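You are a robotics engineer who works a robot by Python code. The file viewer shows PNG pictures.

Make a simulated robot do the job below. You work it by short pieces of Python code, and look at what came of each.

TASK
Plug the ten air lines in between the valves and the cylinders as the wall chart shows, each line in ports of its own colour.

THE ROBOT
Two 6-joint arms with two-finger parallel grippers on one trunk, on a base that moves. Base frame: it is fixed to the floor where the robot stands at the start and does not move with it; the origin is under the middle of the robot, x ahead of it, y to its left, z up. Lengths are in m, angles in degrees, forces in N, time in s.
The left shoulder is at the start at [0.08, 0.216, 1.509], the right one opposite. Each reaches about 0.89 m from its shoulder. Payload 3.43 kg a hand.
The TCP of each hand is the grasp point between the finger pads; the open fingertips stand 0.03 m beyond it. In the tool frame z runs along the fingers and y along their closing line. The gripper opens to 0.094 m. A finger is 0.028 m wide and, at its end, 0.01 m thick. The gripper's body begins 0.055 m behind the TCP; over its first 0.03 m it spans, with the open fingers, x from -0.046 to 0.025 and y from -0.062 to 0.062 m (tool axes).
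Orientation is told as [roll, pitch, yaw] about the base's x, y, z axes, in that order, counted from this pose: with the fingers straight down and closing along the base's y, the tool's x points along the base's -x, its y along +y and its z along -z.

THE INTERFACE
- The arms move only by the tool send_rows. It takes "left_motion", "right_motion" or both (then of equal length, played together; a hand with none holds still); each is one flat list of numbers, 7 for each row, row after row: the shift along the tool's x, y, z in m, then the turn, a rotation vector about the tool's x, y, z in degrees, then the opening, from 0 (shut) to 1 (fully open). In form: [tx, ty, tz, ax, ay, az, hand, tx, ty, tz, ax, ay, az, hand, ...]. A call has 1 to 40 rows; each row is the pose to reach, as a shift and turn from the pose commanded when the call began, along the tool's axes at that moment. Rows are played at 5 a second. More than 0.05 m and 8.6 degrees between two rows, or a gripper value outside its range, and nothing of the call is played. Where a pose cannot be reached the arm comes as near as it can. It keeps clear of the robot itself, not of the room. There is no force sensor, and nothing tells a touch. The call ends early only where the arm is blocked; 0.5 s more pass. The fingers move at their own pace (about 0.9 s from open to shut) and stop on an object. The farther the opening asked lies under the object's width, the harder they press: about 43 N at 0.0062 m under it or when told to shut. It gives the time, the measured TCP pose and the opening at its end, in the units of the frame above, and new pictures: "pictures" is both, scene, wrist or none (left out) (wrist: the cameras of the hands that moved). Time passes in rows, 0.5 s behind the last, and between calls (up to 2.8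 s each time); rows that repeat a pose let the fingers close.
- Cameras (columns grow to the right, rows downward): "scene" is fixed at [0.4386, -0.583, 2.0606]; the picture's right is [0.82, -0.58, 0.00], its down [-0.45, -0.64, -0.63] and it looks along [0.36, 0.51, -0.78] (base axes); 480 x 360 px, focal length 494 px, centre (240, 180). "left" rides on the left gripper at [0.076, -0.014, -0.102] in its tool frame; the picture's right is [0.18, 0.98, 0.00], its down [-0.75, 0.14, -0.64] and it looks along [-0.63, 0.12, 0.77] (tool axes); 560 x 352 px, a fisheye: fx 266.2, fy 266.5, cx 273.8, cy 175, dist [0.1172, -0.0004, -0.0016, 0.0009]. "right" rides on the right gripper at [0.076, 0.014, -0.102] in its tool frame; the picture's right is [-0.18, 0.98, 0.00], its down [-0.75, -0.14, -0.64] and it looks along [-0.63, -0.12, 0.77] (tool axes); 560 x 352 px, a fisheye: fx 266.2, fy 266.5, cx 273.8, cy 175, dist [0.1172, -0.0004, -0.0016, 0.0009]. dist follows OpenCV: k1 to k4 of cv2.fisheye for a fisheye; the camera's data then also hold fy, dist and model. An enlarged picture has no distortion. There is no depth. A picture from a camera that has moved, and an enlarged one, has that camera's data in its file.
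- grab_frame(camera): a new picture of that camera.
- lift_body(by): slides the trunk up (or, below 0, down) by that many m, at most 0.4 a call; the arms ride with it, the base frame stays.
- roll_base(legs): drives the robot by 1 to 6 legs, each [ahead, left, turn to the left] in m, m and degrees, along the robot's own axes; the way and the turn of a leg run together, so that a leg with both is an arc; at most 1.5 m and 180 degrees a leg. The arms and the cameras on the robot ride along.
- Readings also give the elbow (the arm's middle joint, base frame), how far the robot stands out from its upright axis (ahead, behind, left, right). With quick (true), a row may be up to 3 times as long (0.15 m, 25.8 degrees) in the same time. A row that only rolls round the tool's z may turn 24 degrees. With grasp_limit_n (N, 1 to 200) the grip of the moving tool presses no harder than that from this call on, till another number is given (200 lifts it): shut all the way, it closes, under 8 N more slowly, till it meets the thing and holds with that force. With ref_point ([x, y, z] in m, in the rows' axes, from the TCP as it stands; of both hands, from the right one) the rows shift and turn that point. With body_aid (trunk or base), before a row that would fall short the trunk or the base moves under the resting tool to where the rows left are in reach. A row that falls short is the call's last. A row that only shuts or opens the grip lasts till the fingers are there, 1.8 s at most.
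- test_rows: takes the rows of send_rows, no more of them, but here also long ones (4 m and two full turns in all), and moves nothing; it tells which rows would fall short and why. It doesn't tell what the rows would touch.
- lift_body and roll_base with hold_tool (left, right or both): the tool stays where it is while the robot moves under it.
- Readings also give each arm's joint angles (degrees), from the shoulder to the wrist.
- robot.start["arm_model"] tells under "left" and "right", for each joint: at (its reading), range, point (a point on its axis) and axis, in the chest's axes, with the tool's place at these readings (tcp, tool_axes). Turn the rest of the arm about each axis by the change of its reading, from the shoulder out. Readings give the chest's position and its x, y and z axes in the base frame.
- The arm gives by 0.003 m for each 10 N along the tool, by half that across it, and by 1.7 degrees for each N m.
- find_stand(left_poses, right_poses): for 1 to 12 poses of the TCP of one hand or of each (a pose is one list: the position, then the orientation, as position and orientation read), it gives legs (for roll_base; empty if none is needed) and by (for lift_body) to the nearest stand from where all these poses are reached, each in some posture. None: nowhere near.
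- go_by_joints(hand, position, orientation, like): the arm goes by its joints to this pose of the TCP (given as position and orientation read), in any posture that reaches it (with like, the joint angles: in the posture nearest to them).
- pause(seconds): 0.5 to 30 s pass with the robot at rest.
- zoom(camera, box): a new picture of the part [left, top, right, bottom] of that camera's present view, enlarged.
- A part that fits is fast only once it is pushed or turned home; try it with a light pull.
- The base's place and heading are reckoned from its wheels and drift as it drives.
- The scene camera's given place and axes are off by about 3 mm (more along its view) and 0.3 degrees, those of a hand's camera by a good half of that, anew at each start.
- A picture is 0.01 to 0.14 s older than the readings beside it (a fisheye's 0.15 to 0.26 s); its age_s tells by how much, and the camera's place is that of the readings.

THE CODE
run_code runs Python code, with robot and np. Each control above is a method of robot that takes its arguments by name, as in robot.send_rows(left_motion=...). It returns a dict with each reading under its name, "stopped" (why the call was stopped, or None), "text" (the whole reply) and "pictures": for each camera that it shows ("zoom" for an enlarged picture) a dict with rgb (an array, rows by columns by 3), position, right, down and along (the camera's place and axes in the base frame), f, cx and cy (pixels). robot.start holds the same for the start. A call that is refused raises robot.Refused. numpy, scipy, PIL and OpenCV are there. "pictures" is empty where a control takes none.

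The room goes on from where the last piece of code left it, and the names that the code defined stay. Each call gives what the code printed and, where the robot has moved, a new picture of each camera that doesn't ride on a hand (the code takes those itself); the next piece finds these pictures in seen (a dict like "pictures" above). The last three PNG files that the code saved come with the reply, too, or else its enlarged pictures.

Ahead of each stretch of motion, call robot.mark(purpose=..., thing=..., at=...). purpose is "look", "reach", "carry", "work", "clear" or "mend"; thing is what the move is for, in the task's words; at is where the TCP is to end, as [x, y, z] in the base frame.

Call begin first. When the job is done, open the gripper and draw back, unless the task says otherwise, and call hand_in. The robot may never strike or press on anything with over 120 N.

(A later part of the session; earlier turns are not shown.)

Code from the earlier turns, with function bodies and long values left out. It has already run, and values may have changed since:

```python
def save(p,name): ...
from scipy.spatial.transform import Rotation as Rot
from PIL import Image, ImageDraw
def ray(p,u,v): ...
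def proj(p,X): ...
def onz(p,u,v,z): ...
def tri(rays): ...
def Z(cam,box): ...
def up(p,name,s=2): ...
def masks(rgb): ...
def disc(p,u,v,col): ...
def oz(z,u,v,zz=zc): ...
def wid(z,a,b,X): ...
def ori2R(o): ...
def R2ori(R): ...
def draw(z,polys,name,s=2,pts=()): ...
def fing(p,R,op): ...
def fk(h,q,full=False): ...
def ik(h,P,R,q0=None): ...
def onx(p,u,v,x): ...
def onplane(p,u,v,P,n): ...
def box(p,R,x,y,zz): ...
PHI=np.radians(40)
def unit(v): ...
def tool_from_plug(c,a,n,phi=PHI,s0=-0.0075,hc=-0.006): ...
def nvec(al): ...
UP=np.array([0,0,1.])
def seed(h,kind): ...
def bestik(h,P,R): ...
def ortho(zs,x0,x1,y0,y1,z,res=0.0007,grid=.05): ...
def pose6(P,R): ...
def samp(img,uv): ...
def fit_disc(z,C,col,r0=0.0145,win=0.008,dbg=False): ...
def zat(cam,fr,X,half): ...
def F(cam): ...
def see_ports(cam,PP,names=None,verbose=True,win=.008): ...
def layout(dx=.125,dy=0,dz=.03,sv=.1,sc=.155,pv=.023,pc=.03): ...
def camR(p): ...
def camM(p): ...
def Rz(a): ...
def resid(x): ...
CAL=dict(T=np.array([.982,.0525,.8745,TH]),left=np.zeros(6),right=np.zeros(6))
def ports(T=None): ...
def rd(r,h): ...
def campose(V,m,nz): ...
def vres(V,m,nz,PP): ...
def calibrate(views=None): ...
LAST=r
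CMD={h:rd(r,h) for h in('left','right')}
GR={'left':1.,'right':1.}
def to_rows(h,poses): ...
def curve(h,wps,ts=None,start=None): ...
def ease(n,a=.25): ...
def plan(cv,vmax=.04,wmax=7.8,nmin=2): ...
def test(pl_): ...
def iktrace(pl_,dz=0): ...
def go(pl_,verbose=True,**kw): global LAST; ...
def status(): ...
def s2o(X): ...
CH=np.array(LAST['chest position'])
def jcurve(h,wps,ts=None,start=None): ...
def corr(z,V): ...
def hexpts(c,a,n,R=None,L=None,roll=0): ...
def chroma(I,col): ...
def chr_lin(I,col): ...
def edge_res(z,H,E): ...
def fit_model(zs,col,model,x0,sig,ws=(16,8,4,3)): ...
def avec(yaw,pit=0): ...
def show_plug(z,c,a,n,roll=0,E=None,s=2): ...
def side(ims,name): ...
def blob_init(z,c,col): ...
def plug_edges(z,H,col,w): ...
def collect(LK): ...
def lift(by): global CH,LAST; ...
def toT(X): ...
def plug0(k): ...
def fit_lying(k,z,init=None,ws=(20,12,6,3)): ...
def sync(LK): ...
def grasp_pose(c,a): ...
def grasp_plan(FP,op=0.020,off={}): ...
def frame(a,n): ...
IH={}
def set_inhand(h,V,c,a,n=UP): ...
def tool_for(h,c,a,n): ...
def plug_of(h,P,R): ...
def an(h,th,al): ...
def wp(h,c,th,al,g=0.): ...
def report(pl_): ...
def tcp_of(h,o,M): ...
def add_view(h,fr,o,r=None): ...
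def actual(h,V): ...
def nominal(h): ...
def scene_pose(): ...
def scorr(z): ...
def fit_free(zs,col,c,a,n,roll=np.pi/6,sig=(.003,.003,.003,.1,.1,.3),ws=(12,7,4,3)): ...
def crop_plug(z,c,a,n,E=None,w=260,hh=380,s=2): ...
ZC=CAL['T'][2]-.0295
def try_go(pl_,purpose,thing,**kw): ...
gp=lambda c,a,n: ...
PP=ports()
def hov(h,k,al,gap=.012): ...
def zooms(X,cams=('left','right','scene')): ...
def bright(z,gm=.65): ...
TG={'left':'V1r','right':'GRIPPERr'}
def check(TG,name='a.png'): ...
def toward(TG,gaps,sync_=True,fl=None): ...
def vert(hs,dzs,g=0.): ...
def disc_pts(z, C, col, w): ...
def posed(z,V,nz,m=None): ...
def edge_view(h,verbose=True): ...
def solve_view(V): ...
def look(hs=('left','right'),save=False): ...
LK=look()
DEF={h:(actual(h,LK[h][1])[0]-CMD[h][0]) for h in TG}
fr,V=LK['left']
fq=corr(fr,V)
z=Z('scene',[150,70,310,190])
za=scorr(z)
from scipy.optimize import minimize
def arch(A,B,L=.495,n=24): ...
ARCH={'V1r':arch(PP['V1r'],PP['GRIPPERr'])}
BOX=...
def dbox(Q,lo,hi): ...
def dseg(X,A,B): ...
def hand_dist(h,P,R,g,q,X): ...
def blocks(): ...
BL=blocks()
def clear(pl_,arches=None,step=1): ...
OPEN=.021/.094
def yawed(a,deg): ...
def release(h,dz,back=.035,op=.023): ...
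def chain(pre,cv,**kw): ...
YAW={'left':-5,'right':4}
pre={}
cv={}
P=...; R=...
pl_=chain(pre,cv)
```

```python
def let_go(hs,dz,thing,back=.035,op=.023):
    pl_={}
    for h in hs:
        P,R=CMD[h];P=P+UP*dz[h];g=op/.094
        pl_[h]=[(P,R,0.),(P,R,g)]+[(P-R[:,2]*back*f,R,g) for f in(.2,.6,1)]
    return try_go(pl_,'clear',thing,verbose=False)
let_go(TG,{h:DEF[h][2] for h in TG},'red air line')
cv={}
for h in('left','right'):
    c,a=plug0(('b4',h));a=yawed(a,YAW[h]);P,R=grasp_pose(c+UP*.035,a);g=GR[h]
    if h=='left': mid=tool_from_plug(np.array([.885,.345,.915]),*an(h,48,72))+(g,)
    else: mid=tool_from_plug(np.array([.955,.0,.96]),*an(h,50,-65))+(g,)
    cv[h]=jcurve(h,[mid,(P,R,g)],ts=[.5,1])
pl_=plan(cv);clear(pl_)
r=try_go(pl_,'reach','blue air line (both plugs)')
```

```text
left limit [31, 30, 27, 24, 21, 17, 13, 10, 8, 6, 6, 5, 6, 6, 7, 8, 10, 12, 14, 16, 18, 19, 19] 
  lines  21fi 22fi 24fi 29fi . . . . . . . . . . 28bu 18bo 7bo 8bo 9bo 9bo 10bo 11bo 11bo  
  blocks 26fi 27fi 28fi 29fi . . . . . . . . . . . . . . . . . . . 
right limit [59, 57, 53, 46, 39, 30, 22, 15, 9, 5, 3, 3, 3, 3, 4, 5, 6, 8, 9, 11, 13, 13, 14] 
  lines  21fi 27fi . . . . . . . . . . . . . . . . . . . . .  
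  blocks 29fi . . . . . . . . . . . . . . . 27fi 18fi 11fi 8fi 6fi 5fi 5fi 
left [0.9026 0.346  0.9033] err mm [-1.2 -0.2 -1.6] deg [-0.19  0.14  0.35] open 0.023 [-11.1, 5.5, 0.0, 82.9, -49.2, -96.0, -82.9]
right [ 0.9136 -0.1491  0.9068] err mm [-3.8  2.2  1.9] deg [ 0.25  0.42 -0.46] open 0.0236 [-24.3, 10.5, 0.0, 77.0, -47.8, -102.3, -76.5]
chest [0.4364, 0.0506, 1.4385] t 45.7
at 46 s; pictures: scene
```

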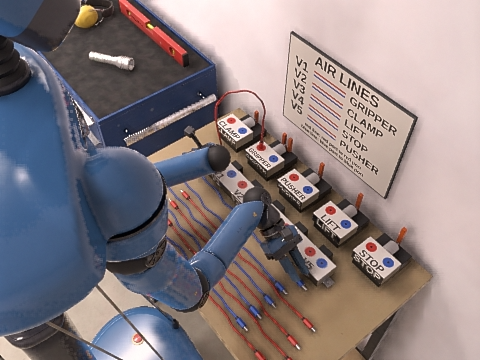

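```python
def free_view(h,V):
    # no ports in view: blend the picture's noisy pose with the commanded one
    if len(V['E'])<2:
        P,R=tcp_of(h,V['o'],V['M']);V['fixed']=np.r_[(CMD[h][0]-P)*.65,Rot.from_matrix(CMD[h][1]@R.T).as_rotvec()*.3]
def find_plugs(name,hs=('left','right'),init={}):
    global LK
    LK.update(look(hs));FP={};ims=[]
    for h in hs:
        fr,V=LK[h];free_view(h,V);print(h,'actual-cmd',((actual(h,V)[0]-CMD[h][0])*1e3).round(1))
        i0=init.get(h) or plug0((name,h));z=corr(zat(h,fr,i0[0],46),V)
        c,a,im=fit_lying((name,h),z,i0,ws=(36,20,12,6,3));FP[h]=(c,a);ims.append(im)
    side(ims,'a.png');side([Image.fromarray(LK[h][0]['rgb']) for h in hs],'b.png');return FP
FP=find_plugs('b4')
```

```text
left {'CLAMPr': 72, 'CLAMPb': 72} res px 0.13 nz [-0.   0.8  1. ] sd [0.17 0.31 0.28]
right {'LIFTr': 72, 'LIFTb': 72, 'V5r': 45, 'STOPr': 72, 'V5b': 72, 'STOPb': 72} res px 0.16 nz [-0.2  0.1  0.4] sd [0.04 0.06 0.13]
left actual-cmd [-0.1 -0.6 -0.7]
('b4', 'left') [0.9037 0.3646 0.8472] moved [-0.9 -1.4] yaw 91.7 roll 30.0 res 0.03 67
right actual-cmd [-3.   0.6  1.6]
('b4', 'right') [ 0.9189 -0.1698  0.8472] moved [-0.8  1.2] yaw -88.4 roll 32.0 res 0.07 86
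at 46 s; pictures: a.png, b.png
```

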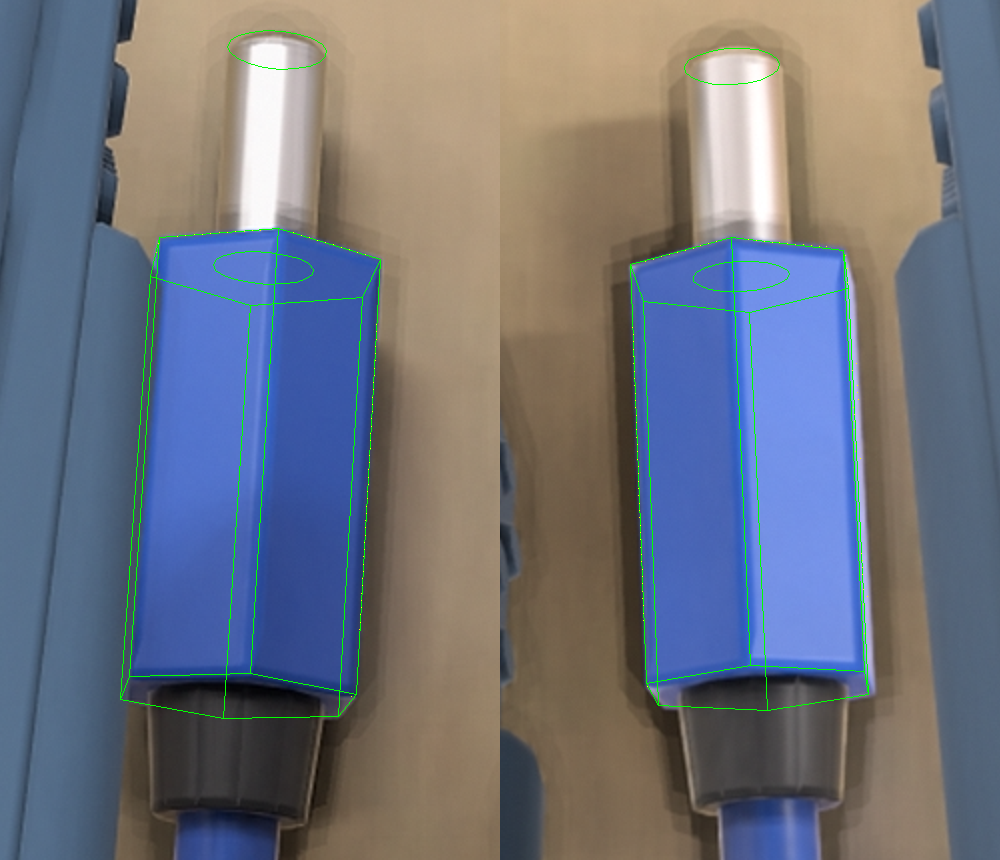

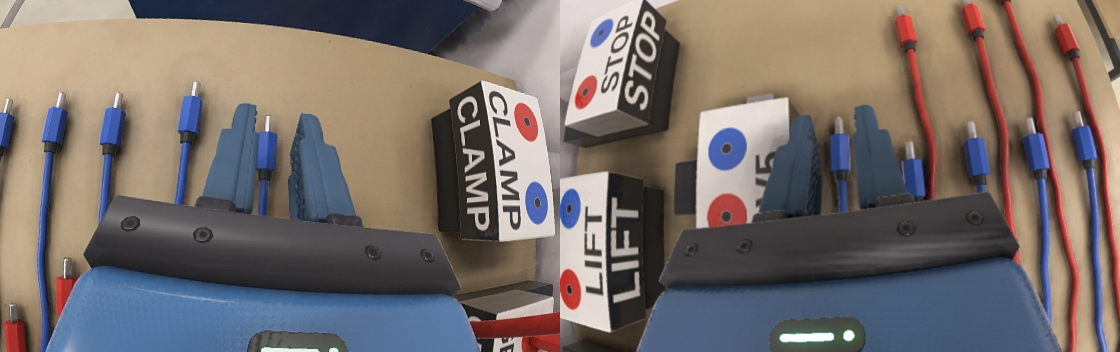

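```python
sync(LK)
pl_=grasp_plan({h:(FP[h][0],yawed(FP[h][1],YAW[h]*.8)) for h in FP},op=.0195,off={'right':(-.0005,0,0)});clear(pl_)
r=try_go(pl_,'reach','blue air line (both plugs)')
```

```text
left limit [20, 21, 22, 23, 23, 23, 23] 
  lines  12bo 15bo 16bo 18bo 18bo 18bo 18bo  
  blocks 29fi 22fi 16fi 10fi 8fi 6fi 7fi 
right limit [13, 14, 16, 17, 17, 17, 17] 
  lines  . . . . . . .  
  blocks 10fi 8fi 8fi 8fi 8fi 8fi 9bo 
left [0.9026 0.3455 0.8703] err mm [-0.3  0.7  0.4] deg [ 0.29 -0.14 -0.06] open 0.0134 [-11.4, 6.6, 0.0, 75.0, -49.4, -91.6, -77.7]
right [ 0.9152 -0.1501  0.8697] err mm [-1.6 -0.  -0.2] deg [-0.5  -0.04  0.03] open 0.0135 [-24.3, 13.1, 0.0, 66.4, -47.2, -97.9, -69.4]
chest [0.4356, 0.0494, 1.4391] t 47.9
at 48 s; pictures: scene
```

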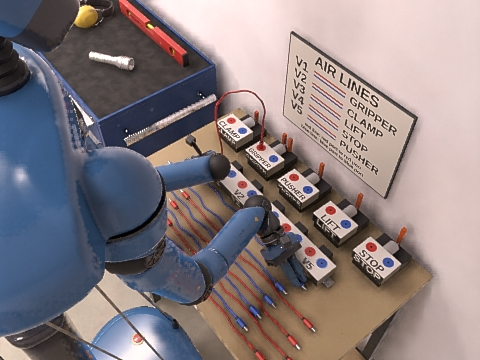

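```python
def grip_check(name,FP,hs=('left','right')):
    LK.update(look(hs));ims=[]
    for h in hs:
        fr,V=LK[h];free_view(h,V);P,R=actual(h,V);print(h,'actual-cmd',((P-CMD[h][0])*1e3).round(1),'z %.4f'%P[2])
        c=P+R@np.array([-.0052,0,.0302]);c[2]=ZC;a=R@np.array([np.sin(PHI),0,np.cos(PHI)]);a=unit([a[0],a[1],0])
        z=corr(zat(h,fr,c+a*.004,46),V);c,a,im=fit_lying((name,h),z,(c,a),ws=(24,14,6,3));ims.append(im)
        set_inhand(h,V,c,a);d=IH[h][0]-[-.014,0,.029]
        print('   s0 %.1f depth %.1f'%(-1e3*(d@[np.sin(PHI),0,np.cos(PHI)]),1e3*(d@[np.cos(PHI),0,-np.sin(PHI)])))
    side(ims,'a.png');side([Image.fromarray(LK[h][0]['rgb']) for h in hs],'b.png')
grip_check('b4',FP)
```

```text
left {'CLAMPr': 40} res px 0.08 nz [0.5 0.5 0.4] sd [0.73 0.53 0.49]
right {'V5r': 47, 'STOPr': 26, 'V5b': 72, 'STOPb': 72} res px 0.38 nz [-1.1 -0.6  1.3] sd [0.11 0.07 0.19]
left actual-cmd [ 0.3 -0.   0.3] z 0.8702
('b4', 'left') [0.9033 0.3641 0.8472] moved [-0.7 -0.5] yaw 88.6 roll 28.0 res 0.09 61
left in hand [-5.3 -0.7 29.6] axis [ 0.6402 -0.0162  0.7681]
   s0 -6.1 depth 6.2
right actual-cmd [-0.8 -0.9  0.6] z 0.8705
('b4', 'right') [ 0.9175 -0.1704  0.8472] moved [-0.1  0.4] yaw -85.2 roll 30.0 res 0.13 66
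right in hand [-5.6  0.  30. ] axis [0.6356 0.0006 0.772 ]
   s0 -6.1 depth 5.8
at 48 s; pictures: a.png, b.png
```

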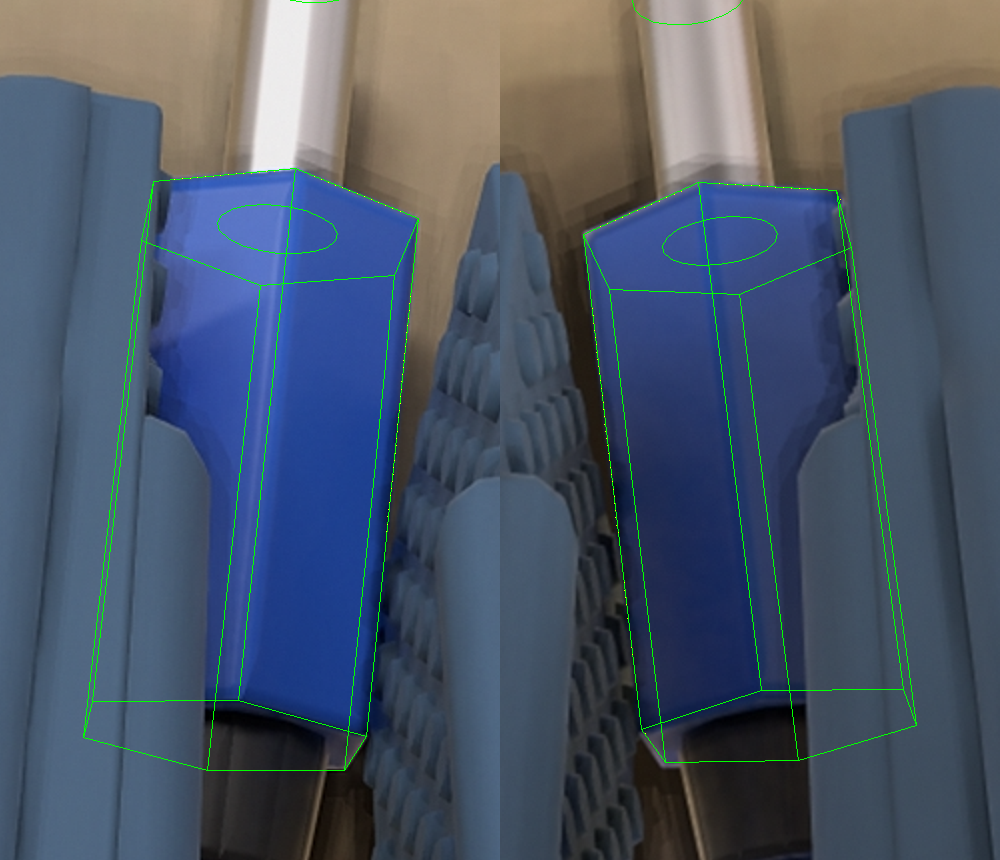

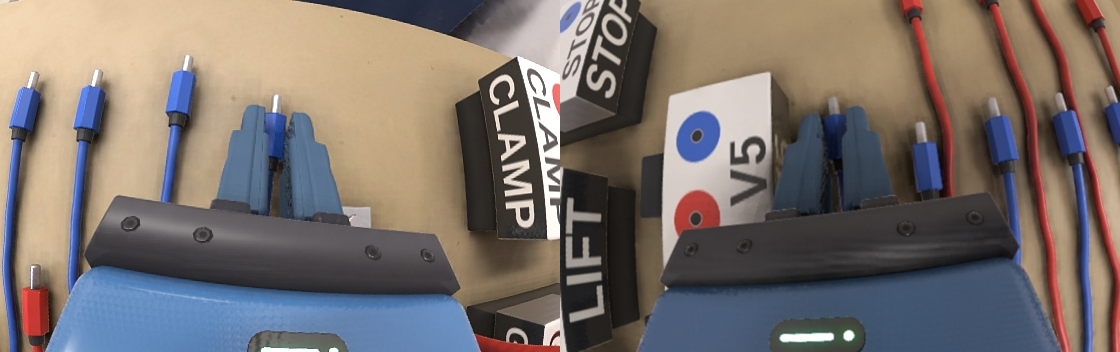

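```python
TG={'left':'V1b','right':'GRIPPERb'};AL={'left':18,'right':-48}
def here(h): return plug_of(h,*CMD[h])[0]
cv={'left':jcurve('left',[wp('left',here('left')+[-.004,-.012,.03],14,88),wp('left',(.895,.285,.925),52,60),wp('left',(.935,.238,.935),80,30),hov('left','V1b',AL['left'],.008)],ts=[.18,.48,.76,1]),
    'right':jcurve('right',[wp('right',here('right')+[-.003,.014,.036],13,-86),wp('right',(.94,-.07,.95),52,-72),wp('right',(1.04,.09,.975),82,-54),hov('right','GRIPPERb',AL['right'],.008)],ts=[.18,.48,.76,1])}
pl_=plan(cv,vmax=.036,wmax=7);clear(pl_);report(pl_);test(pl_)
```

```text
left limit [23, 23, 22, 22, 21, 20, 19, 17, 16, 14, 13, 11, 10, 8, 7, 6, 6, 6, 8, 11, 15, 20, 25, 29, 33, 33, 34, 35, 36, 37, 38, 39, 39, 40, 40, 40] 
  lines  18bo 17bo 16bo 14bo 12bo 10bo 7bo 6bo 5bo 4bo 4bo 3bo 2bo 5bo 13bo 19bo 21bo 20bo 19bo 20bo 21bo 23bo 24bo 25bo 25bo 23bo 21bo 19bo 18bo 17bo 16bo 16bo 15bo 15bo 15bo 15bo  
  blocks 8fi 9fi 11fi 14fi 17fi 21fi 25fi 28fi . . . . 27fi 27fi . . . . . . . . . . . . . . . . . . 27fi 24fi 23fi 22fi 
right limit [17, 17, 16, 16, 15, 14, 13, 11, 10, 9, 8, 7, 6, 5, 4, 3, 3, 3, 5, 9, 13, 18, 23, 28, 33, 37, 41, 45, 48, 51, 53, 55, 57, 58, 58, 58] 
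  lines  . . . . . . . . . . . . . . . . . . . . . . . . . . . . . . . . . . . .  
  blocks 10bo 11fi 12fi 12fi 13fi 13fi 14fi 14fi 14fi 13fi 15fi 22fi . . . . . . . . . . . . . . . . . . . . 27fi 24fi 23fi 22fi 
0 [0.903 0.364 0.847] [ 0.918 -0.169  0.847] sep 0.534 tilt [0, 1] wrists 0.18
2 [0.903 0.364 0.851] [ 0.918 -0.169  0.851] sep 0.533 tilt [1, 1] wrists 0.19
4 [0.902 0.362 0.857] [ 0.917 -0.168  0.859] sep 0.531 tilt [3, 3] wrists 0.19
6 [0.901 0.36  0.866] [ 0.915 -0.165  0.869] sep 0.524 tilt [7, 6] wrists 0.21
8 [0.899 0.354 0.875] [ 0.915 -0.157  0.88 ] sep 0.511 tilt [13, 12] wrists 0.23
10 [0.897 0.343 0.884] [ 0.919 -0.144  0.893] sep 0.488 tilt [21, 20] wrists 0.26
12 [0.895 0.328 0.894] [ 0.926 -0.124  0.91 ] sep 0.453 tilt [32, 31] wrists 0.31
14 [0.895 0.309 0.908] [ 0.934 -0.1    0.931] sep 0.412 tilt [43, 42] wrists 0.35
16 [0.895 0.289 0.923] [ 0.939 -0.076  0.948] sep 0.369 tilt [51, 51] wrists 0.38
18 [0.897 0.271 0.928] [ 0.949 -0.045  0.955] sep 0.321 tilt [57, 57] wrists 0.38
20 [0.906 0.253 0.928] [0.976 0.001 0.96 ] sep 0.263 tilt [64, 66] wrists 0.37
22 [0.919 0.241 0.929] [1.009 0.051 0.968] sep 0.214 tilt [73, 75] wrists 0.36
24 [0.935 0.238 0.935] [1.04  0.09  0.975] sep 0.186 tilt [80, 82] wrists 0.34
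26 [0.95  0.238 0.937] [1.065 0.118 0.973] sep 0.169 tilt [85, 86] wrists 0.33
28 [0.961 0.234 0.932] [1.082 0.145 0.964] sep 0.154 tilt [87, 88] wrists 0.31
30 [0.967 0.231 0.923] [1.092 0.164 0.954] sep 0.146 tilt [89, 89] wrists 0.29
32 [0.97  0.23  0.916] [1.097 0.177 0.946] sep 0.141 tilt [89, 90] wrists 0.28
34 [0.972 0.23  0.912] [1.099 0.184 0.942] sep 0.139 tilt [90, 90] wrists 0.27
every row is in reach
at 48 s; pictures: scene
```

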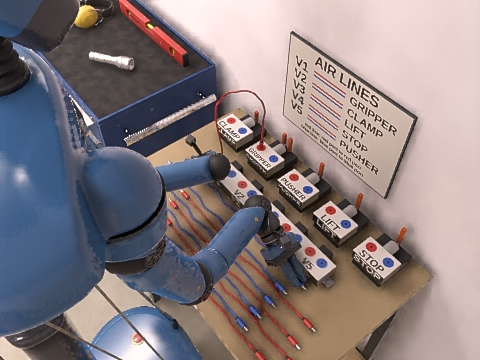

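```python
cv['left']=jcurve('left',[wp('left',here('left')+[-.016,-.014,.028],14,88),wp('left',(.878,.285,.92),52,60),wp('left',(.928,.236,.932),80,30),hov('left','V1b',AL['left'],.008)],ts=[.18,.48,.76,1])
pl_=plan(cv,vmax=.04,wmax=7.5);clear(pl_)
r=try_go(pl_,'carry','blue air line to V1 and GRIPPER')
```

```text
left limit [23, 23, 22, 21, 20, 19, 17, 16, 14, 13, 11, 10, 8, 7, 6, 6, 7, 10, 14, 20, 25, 30, 33, 33, 34, 35, 36, 37, 38, 39, 40, 40, 40] 
  lines  18bo 18bo 17bo 17bo 16bo 15bo 15bo 16bo 17bo 18bo 18bo 17bo 19bo 26bo . . . . . . . . . 26bo 23bo 20bo 17bo 16bo 15bo 15bo 15bo 15bo 15bo  
  blocks 8fi 9fi 12fi 15fi 19fi 23fi 27fi . . . . . . . . . . . . . . . . . . . . . . 28fi 25fi 23fi 22fi 
right limit [17, 17, 16, 15, 14, 13, 12, 10, 9, 8, 7, 5, 4, 4, 3, 3, 4, 7, 12, 17, 23, 28, 33, 37, 42, 46, 49, 52, 55, 56, 58, 58, 58] 
  lines  . . . . . . . . . . . . . . . . . . . . . . . . . . . . . . . . .  
  blocks 10bo 11fi 12fi 12fi 13fi 14fi 14fi 14fi 13fi 15fi 22fi . . . . . . . . . . . . . . . . . . 28fi 25fi 23fi 22fi 
left [0.9483 0.2372 0.9292] err mm [-1.4  1.3 -1.5] deg [-0.16 -0.26 -0.47] open 0.0133 [0.9, -8.4, 0.0, 107.2, 11.2, -60.2, -18.7]
right [1.0825 0.1678 0.9584] err mm [-2.5  1.7 -2.5] deg [-0.03  0.07  0.11] open 0.0135 [-25.7, 31.3, 0.0, 59.9, 19.1, -56.2, -31.2]
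chest [0.4377, 0.0501, 1.4384] t 54.9
at 55 s; pictures: scene
```

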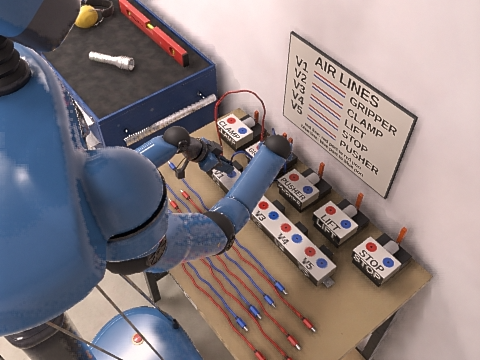

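```python
LK=look();HZ=check(TG);side([Image.fromarray(LK[h][0]['rgb']) for h in LK],'b.png')
```

```text
left {'V1r': 61, 'CLAMPr': 72, 'V1b': 67, 'CLAMPb': 72, 'V2r': 72, 'V2b': 72, 'V3r': 72, 'PUSHERr': 56, 'V3b': 72, 'V4r': 72, 'V4b': 47} res px 0.25 nz [-1.1  0.7  0.2] sd [0.03 0.03 0.03]
right {'V1r': 29, 'CLAMPr': 72, 'CLAMPb': 72, 'GRIPPERr': 60, 'GRIPPERb': 67, 'PUSHERr': 72} res px 0.31 nz [ 0.7 -1.7  0.3] sd [0.05 0.03 0.03]
left V1b tip-port mm [-2.05  0.29  8.19]  n 2.06 b -0.27 tilt [ 0.2 -0.1]
right GRIPPERb tip-port mm [-0.93 -0.1   6.8 ]  n 0.67 b 0.66 tilt [-0.2 -0.2]
at 55 s; pictures: a.png, b.png
```

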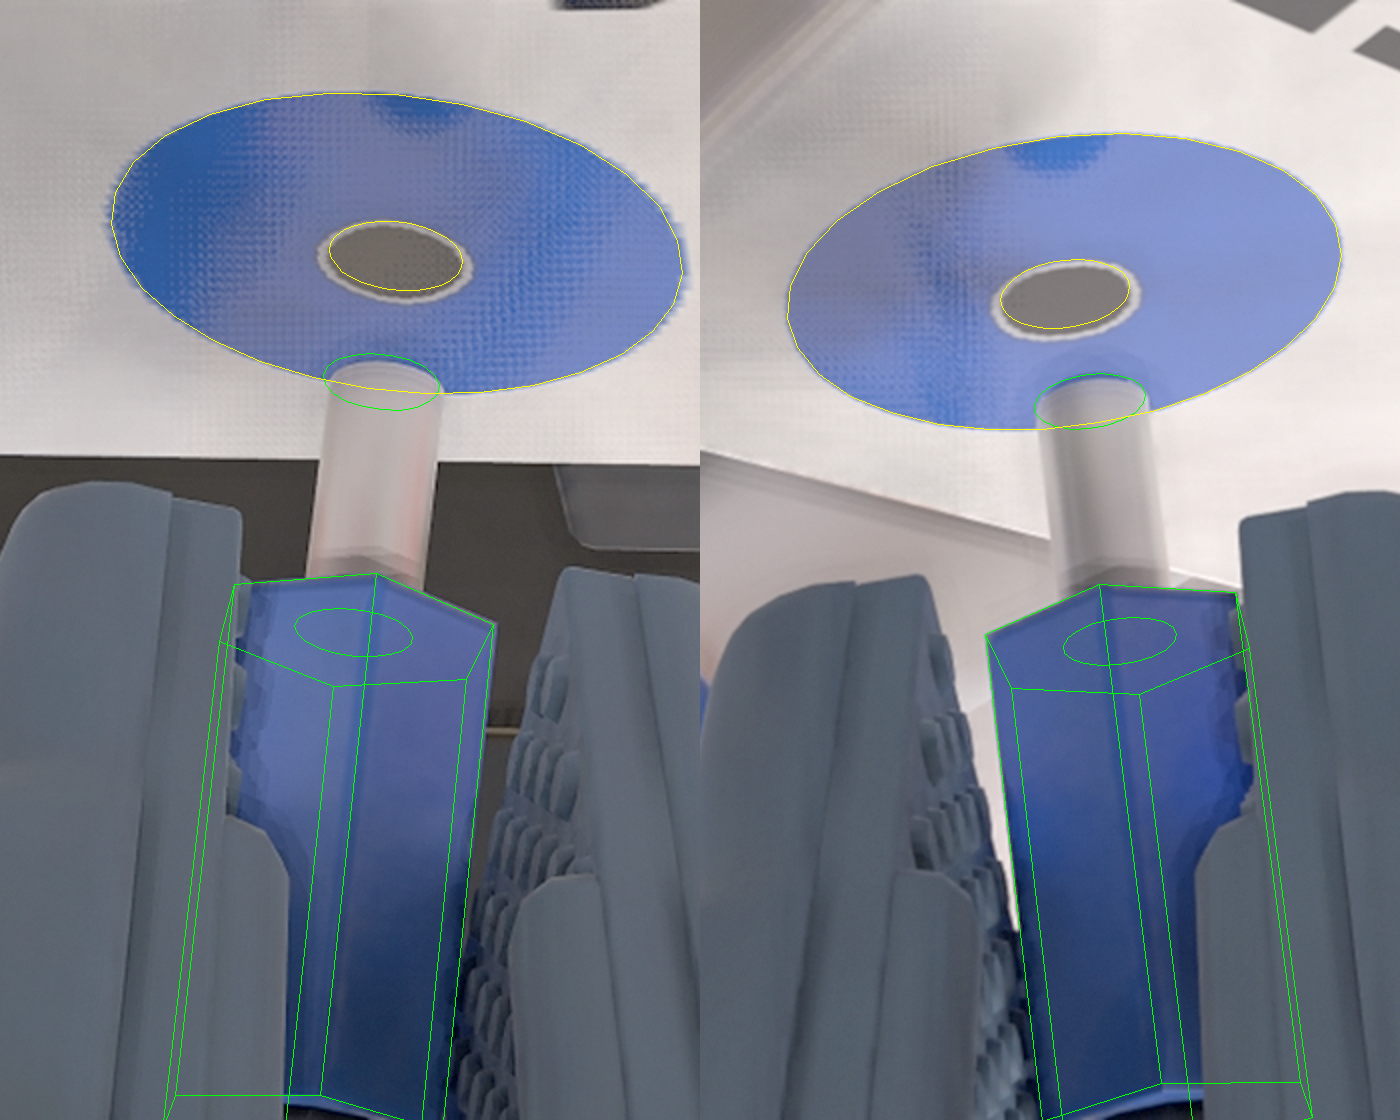

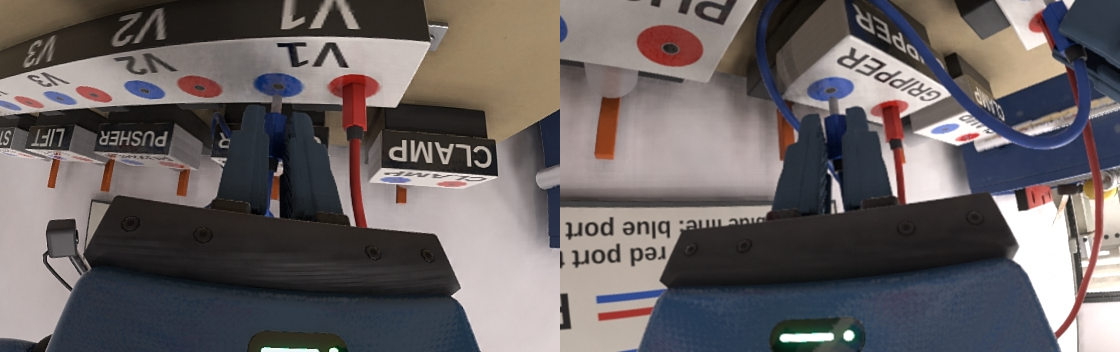

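```python
up(LK['left'][0],'a.png');up(LK['right'][0],'b.png');z=Z('scene',[200,100,330,200]);up(z,'c.png')
```

```text
at 55 s; pictures: a.png, b.png, c.png
```

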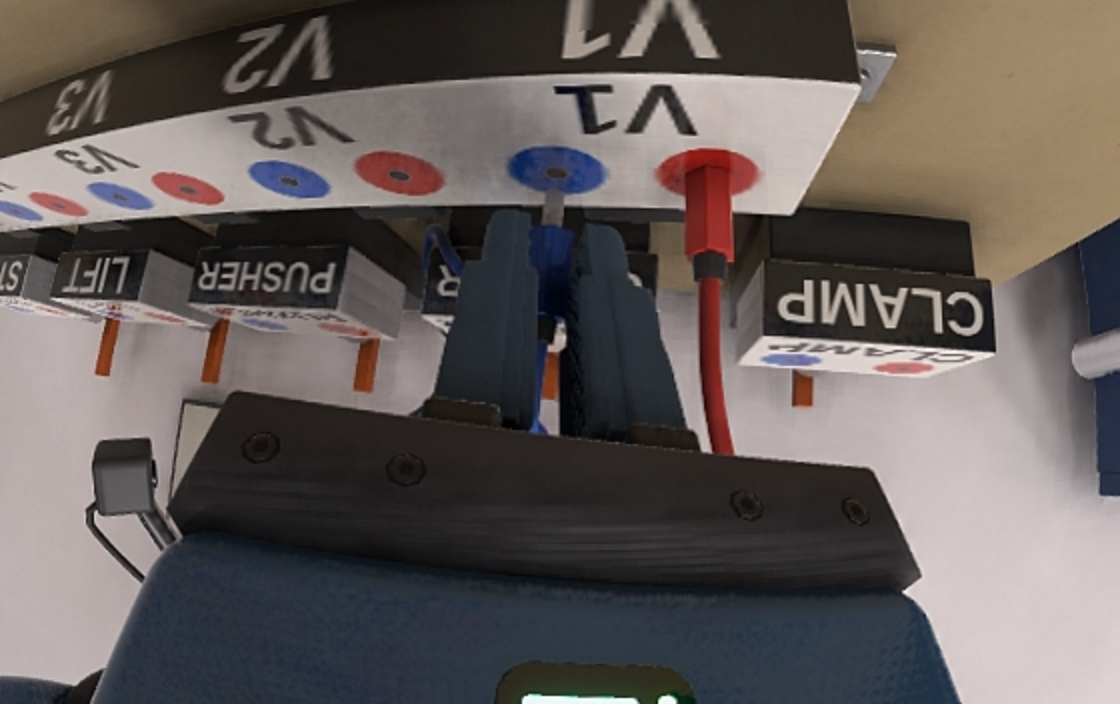

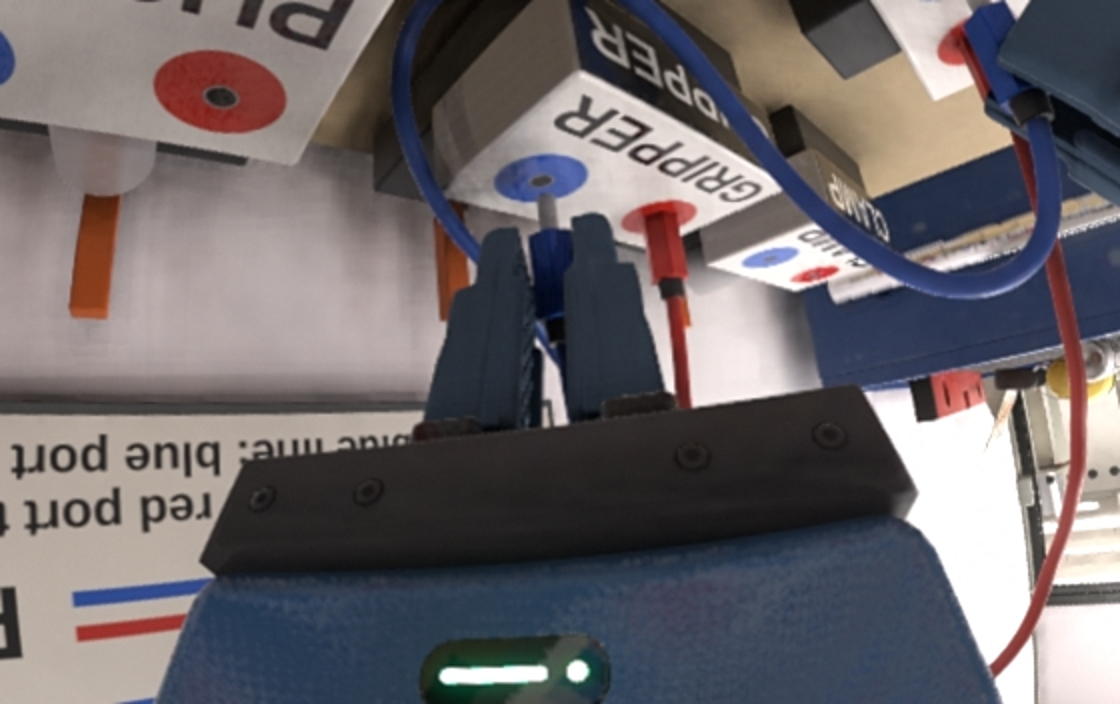

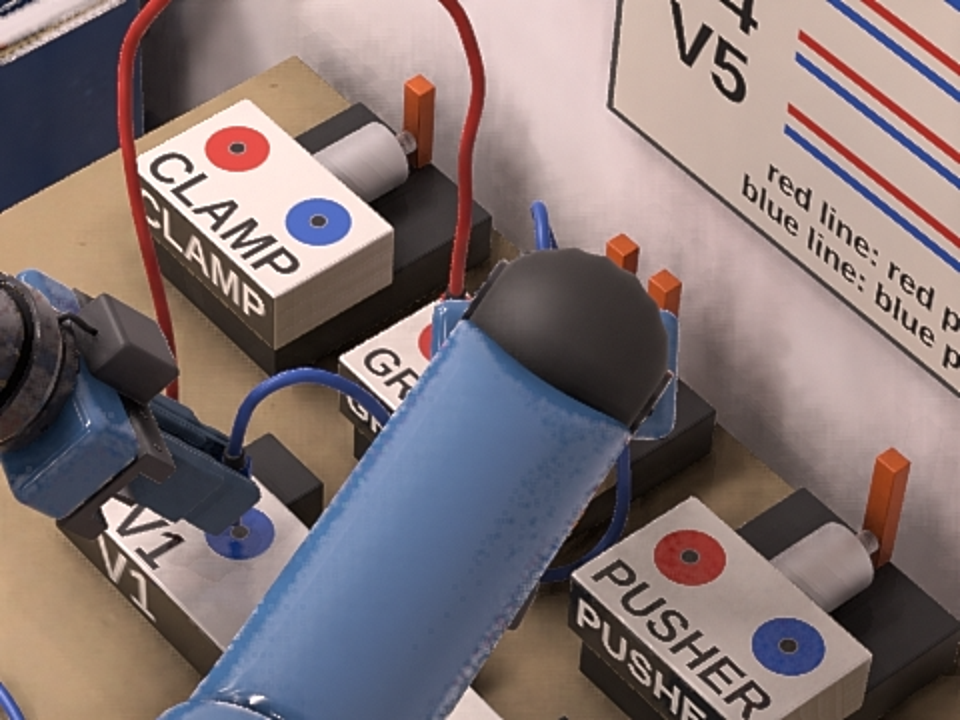

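```python
r=try_go(toward(TG,[.005,.0025,0,-.002,-.004],fl=[.8]),'work','blue air line into V1 and GRIPPER')
```

```text
left [0.9511 0.2357 0.919 ] err mm [ 1.3 -0.4  0.3] deg [-0.08  0.03  0.44] open 0.0133 [0.6, -7.9, 0.0, 104.8, 10.9, -58.5, -18.4]
right [1.0842 0.1688 0.9506] err mm [-0.8  2.7  1.7] deg [ 0.29 -0.49 -0.12] open 0.0136 [-25.6, 31.5, 0.0, 57.6, 19.8, -53.8, -32.3]
chest [0.4371, 0.0496, 1.4388] t 56.4
at 56 s; pictures: scene
```

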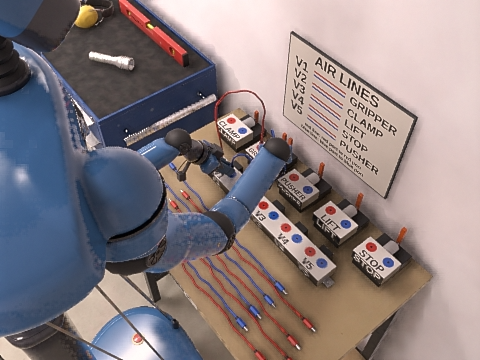

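```python
def state(TG):
    global DEF
    LK.update(look(tuple(TG)));check(TG);DEF={h:(actual(h,LK[h][1])[0]-CMD[h][0]) for h in TG};print('give mm',{h:(DEF[h]*1e3).round(1) for h in TG})
state(TG)
```

```text
left {'V1r': 61, 'CLAMPr': 69, 'V1b': 59, 'CLAMPb': 20, 'V2r': 72, 'V2b': 72, 'V3r': 72, 'PUSHERr': 29, 'V3b': 72, 'V4r': 72, 'V4b': 20} res px 0.29 nz [-0.8  0.6 -0.2] sd [0.04 0.03 0.03]
right {'V1r': 26, 'CLAMPr': 72, 'V1b': 36, 'CLAMPb': 72, 'GRIPPERr': 60, 'GRIPPERb': 57, 'PUSHERr': 72} res px 0.32 nz [ 2.  -0.3  0.5] sd [0.05 0.03 0.03]
left V1b tip-port mm [ 0.2  -0.36 -3.36]  n -0.28 b -0.29 tilt [-0.1 -0. ]
right GRIPPERb tip-port mm [ 1.01  1.05 -2.92]  n -1.45 b -0.13 tilt [0.3 0.1]
give mm {'left': array([ 0.3, -0.5,  0.7]), 'right': array([0.7, 1. , 1. ])}
at 57 s; pictures: a.png
```

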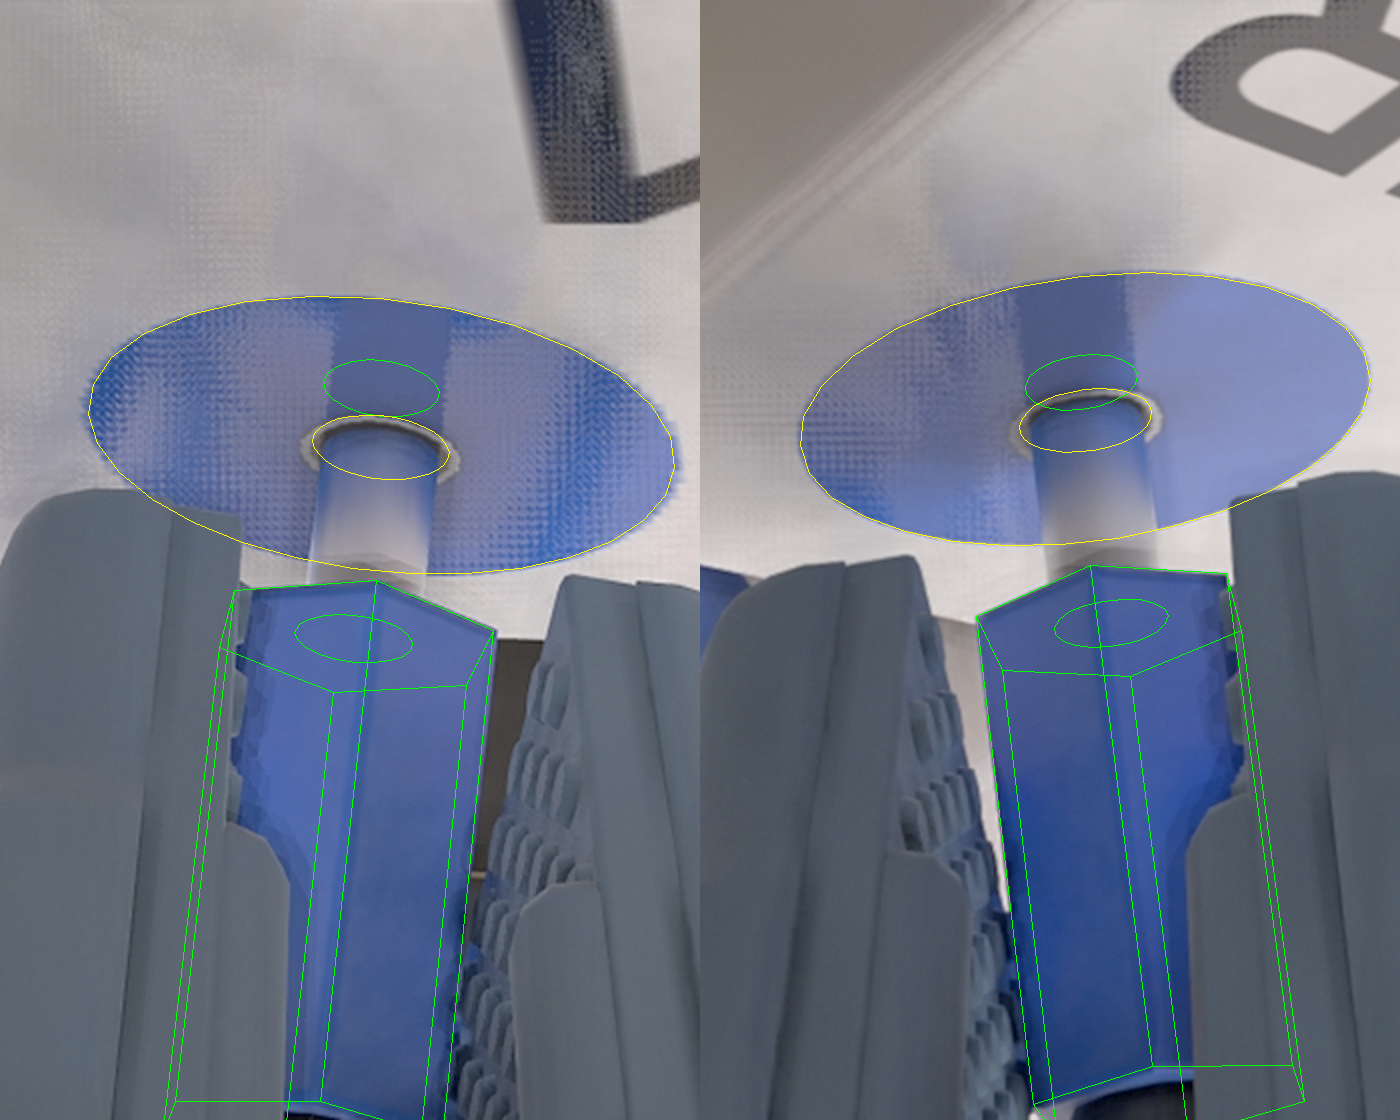

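```python
def press(amt,thing):
    return try_go({h:vert([h],[-d*f for f in(.2,.45,.68,.86,1,1)])[h] for h,d in amt.items()},'work',thing)
r=press({'left':.017,'right':.019},'blue air line into V1 and GRIPPER')
```

```text
left [0.9491 0.2361 0.907 ] err mm [-0.7  0.   5.3] deg [-0.25 -0.86  0.51] open 0.0133 [0.7, -8.0, 0.0, 102.4, 11.5, -55.4, -19.1]
right [1.0851 0.168  0.938 ] err mm [0.1 1.9 8.1] deg [ 0.72 -0.92 -0.09] open 0.0135 [-25.5, 32.2, 0.0, 53.7, 21.3, -50.2, -34.2]
chest [0.4324, 0.0487, 1.4393] t 57.9
at 58 s; pictures: scene
```

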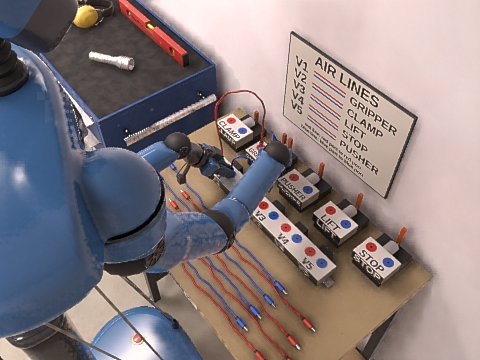

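```python
state(TG)
```

```text
left {'V1r': 61, 'V1b': 13, 'V2r': 72, 'V2b': 72, 'V3r': 72, 'V3b': 40, 'V4r': 72, 'V4b': 27} res px 0.19 nz [-0.1  1.2 -0.2] sd [0.07 0.03 0.04]
right {'V1r': 22, 'CLAMPr': 72, 'V1b': 36, 'CLAMPb': 72, 'GRIPPERr': 48, 'PUSHERr': 72} res px 0.2 nz [0.7 0.4 1.1] sd [0.06 0.03 0.03]
left V1b tip-port mm [  0.29  -0.33 -13.6 ]  n -0.37 b -0.24 tilt [ 0.6 -0.2]
right GRIPPERb tip-port mm [  1.16   1.15 -13.55]  n -1.63 b -0.18 tilt [0.9 0.7]
give mm {'left': array([-0.2, -0.3,  7.1]), 'right': array([0.4, 0.6, 9. ])}
at 58 s; pictures: a.png
```

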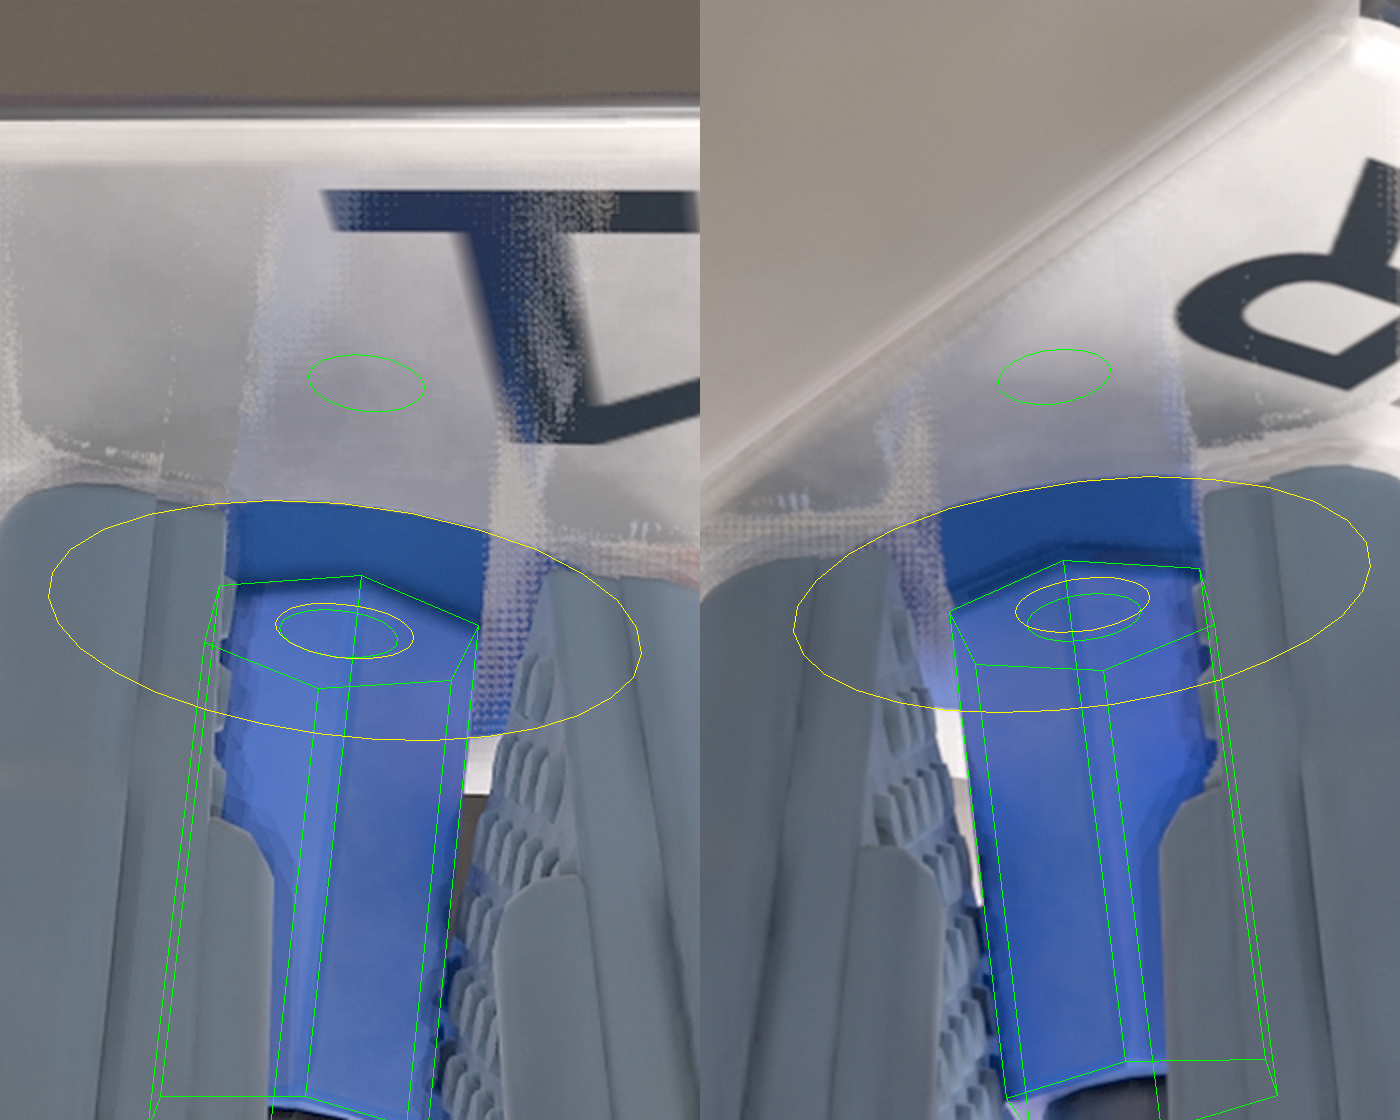

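```python
def pull(thing,extra={'left':.004,'right':.005}):
    return try_go({h:vert([h],[(DEF[h][2]+extra[h])*f for f in(.5,.85,1)])[h] for h in DEF},'work',thing+', light pull')
r=pull('blue air line')
```

```text
left [0.9507 0.2372 0.9082] err mm [ 0.9  1.1 -4.7] deg [-0.17  0.57  0.35] open 0.0133 [0.7, -8.0, 0.0, 103.5, 11.3, -57.6, -18.9]
right [1.0855 0.1693 0.9386] err mm [ 0.5  3.2 -5.3] deg [0.02 0.13 0.03] open 0.0135 [-25.6, 31.9, 0.0, 55.3, 20.2, -52.4, -33.0]
chest [0.4397, 0.0508, 1.438] t 58.7
at 59 s; pictures: scene
```

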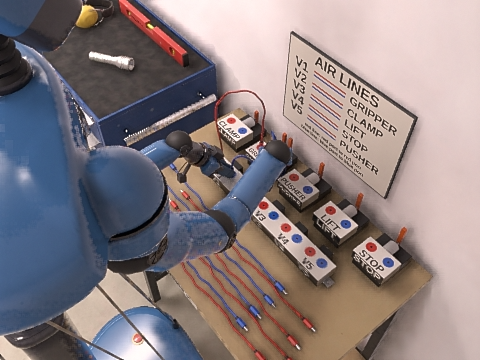

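```python
state(TG)
```

```text
left {'V1r': 61, 'V1b': 13, 'V2r': 72, 'V2b': 72, 'V3r': 72, 'V3b': 44, 'V4r': 72, 'V4b': 18} res px 0.21 nz [-1.8  1.1  0.7] sd [0.07 0.03 0.04]
right {'V1r': 22, 'CLAMPr': 72, 'V1b': 36, 'CLAMPb': 72, 'GRIPPERr': 48, 'PUSHERr': 72} res px 0.24 nz [ 1.  -0.2  0. ] sd [0.06 0.03 0.03]
left V1b tip-port mm [  0.14  -0.33 -13.53]  n -0.22 b -0.28 tilt [-0.4 -0.3]
right GRIPPERb tip-port mm [  1.16   1.14 -14.34]  n -1.62 b -0.19 tilt [-0.   0.1]
give mm {'left': array([ 0.4, -0.2, -3.6]), 'right': array([ 1.2,  1.1, -5.4])}
at 59 s; pictures: a.png
```

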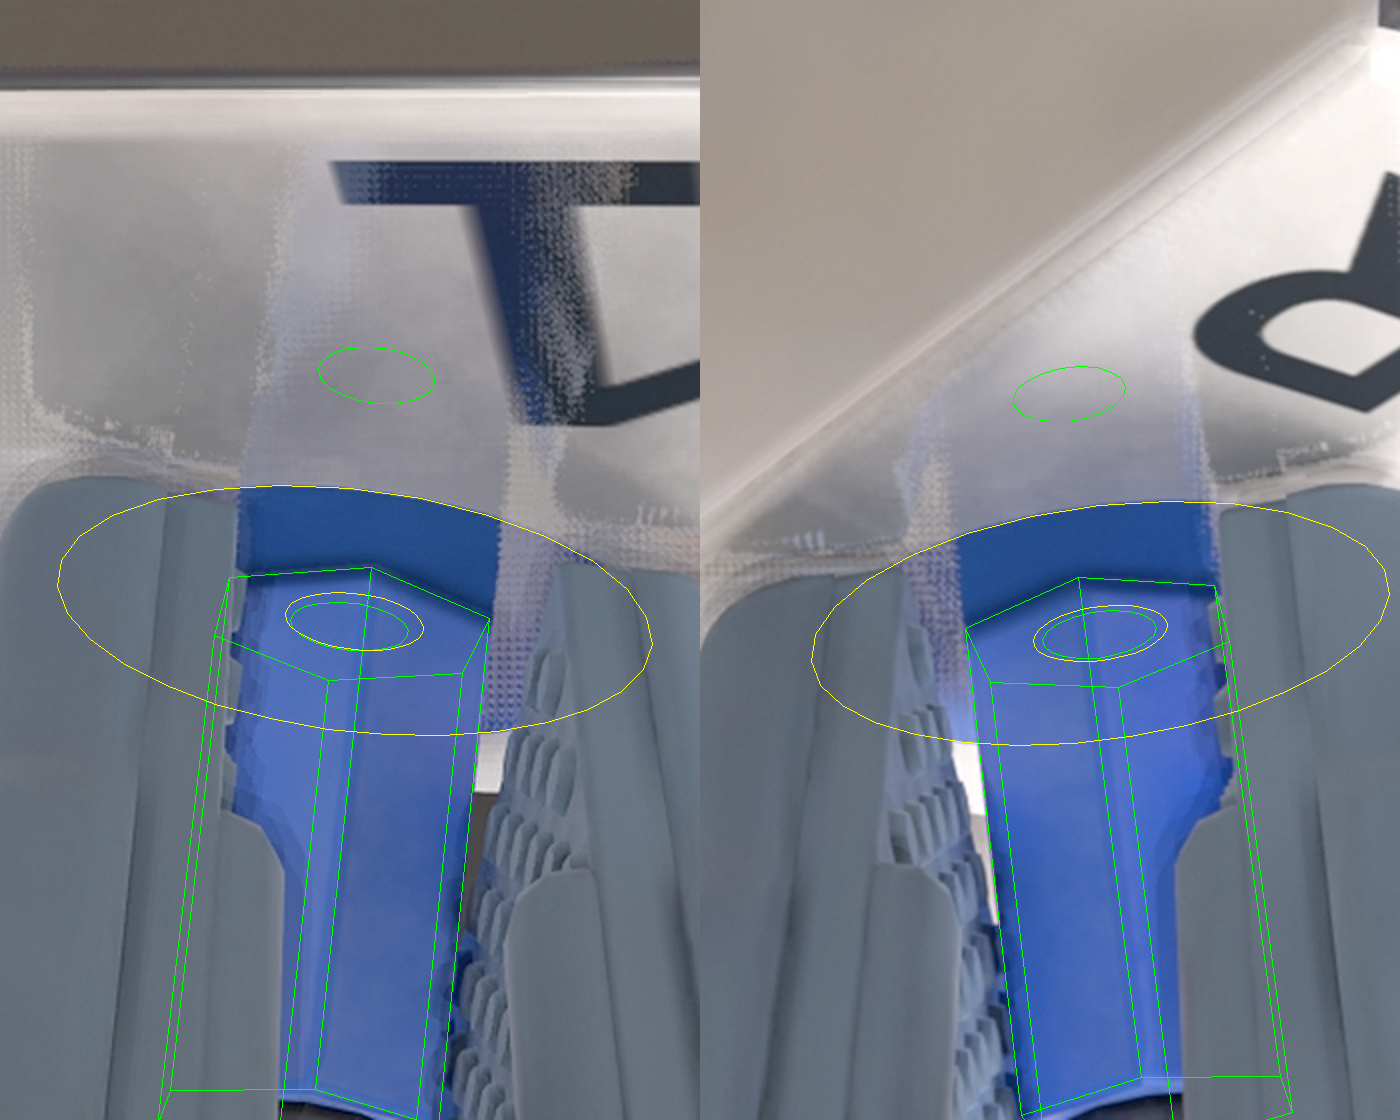

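```python
r=let_go(TG,{h:DEF[h][2] for h in TG},'blue air line')
```

```text
at 61 s; pictures: scene
```

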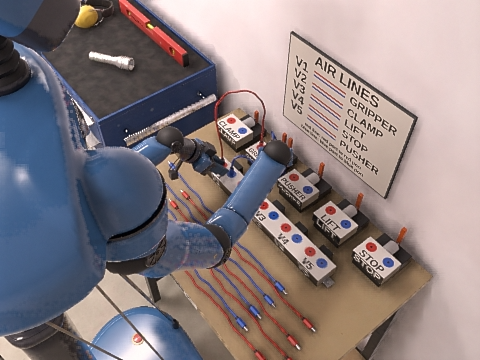

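```python
LK=look();side([Image.fromarray(LK[h][0]['rgb']) for h in LK],'b.png');sync(LK)
ARCH['V1b']=arch(PP['V1b'],PP['GRIPPERb'])
def to_pick(name,mids,yaw={},hh=.033,ts=[.5,1]):
    cv={}
    for h in('left','right'):
        c,a=plug0((name,h));P,R=grasp_pose(c+UP*hh,yawed(a,yaw.get(h,0)));g=GR[h]
        cv[h]=jcurve(h,[tool_from_plug(np.array(m[0]),*an(h,m[1],m[2]))+(g,) for m in mids[h]]+[(P,R,g)],ts=ts)
    return plan(cv)
pl_=to_pick('r3',{'left':[((.865,.25,.90),50,48)],'right':[((.95,-.05,.965),55,-62)]});clear(pl_);test(pl_)
```

```text
left {'V1r': 60, 'CLAMPr': 72, 'V1b': 61, 'CLAMPb': 72, 'V2r': 72, 'GRIPPERr': 22, 'V2b': 72, 'V3r': 72, 'PUSHERr': 59, 'V3b': 72, 'V4r': 72, 'V4b': 15} res px 0.19 nz [-1.9  0.8  0.7] sd [0.03 0.04 0.03]
right {'V1r': 45, 'CLAMPr': 72, 'V1b': 47, 'CLAMPb': 72, 'GRIPPERr': 40, 'GRIPPERb': 61, 'PUSHERr': 72, 'PUSHERb': 58} res px 0.27 nz [-0.6  0.1  2.7] sd [0.05 0.03 0.02]
left limit [36, 36, 36, 36, 36, 36, 30, 24, 20, 15, 12, 9, 8, 7, 5, 5, 4, 3, 2, 2, 2, 1, 1, 1, 1, 1] 
  lines  19fi 20fi 22fi 25fi 30fi . . . . . . . . . . . . . . . . . . . . .  
  blocks 26fi 25fi 24fi 22fi 20fi 20fi 23fi 26fi 29fi . . . . . . . . . . . . . . . . . 
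right limit [55, 52, 49, 45, 39, 32, 25, 19, 14, 9, 6, 4, 3, 3, 3, 4, 4, 5, 7, 9, 11, 14, 16, 18, 19, 19] 
  lines  22fi 27fi . . . . . . . . . . . . . . . . . . . . . . . .  
  blocks 28fi . . . . . . . . . . . . . . . . . . . . . . . . . 
every row is in reach
at 61 s; pictures: scene, b.png
```

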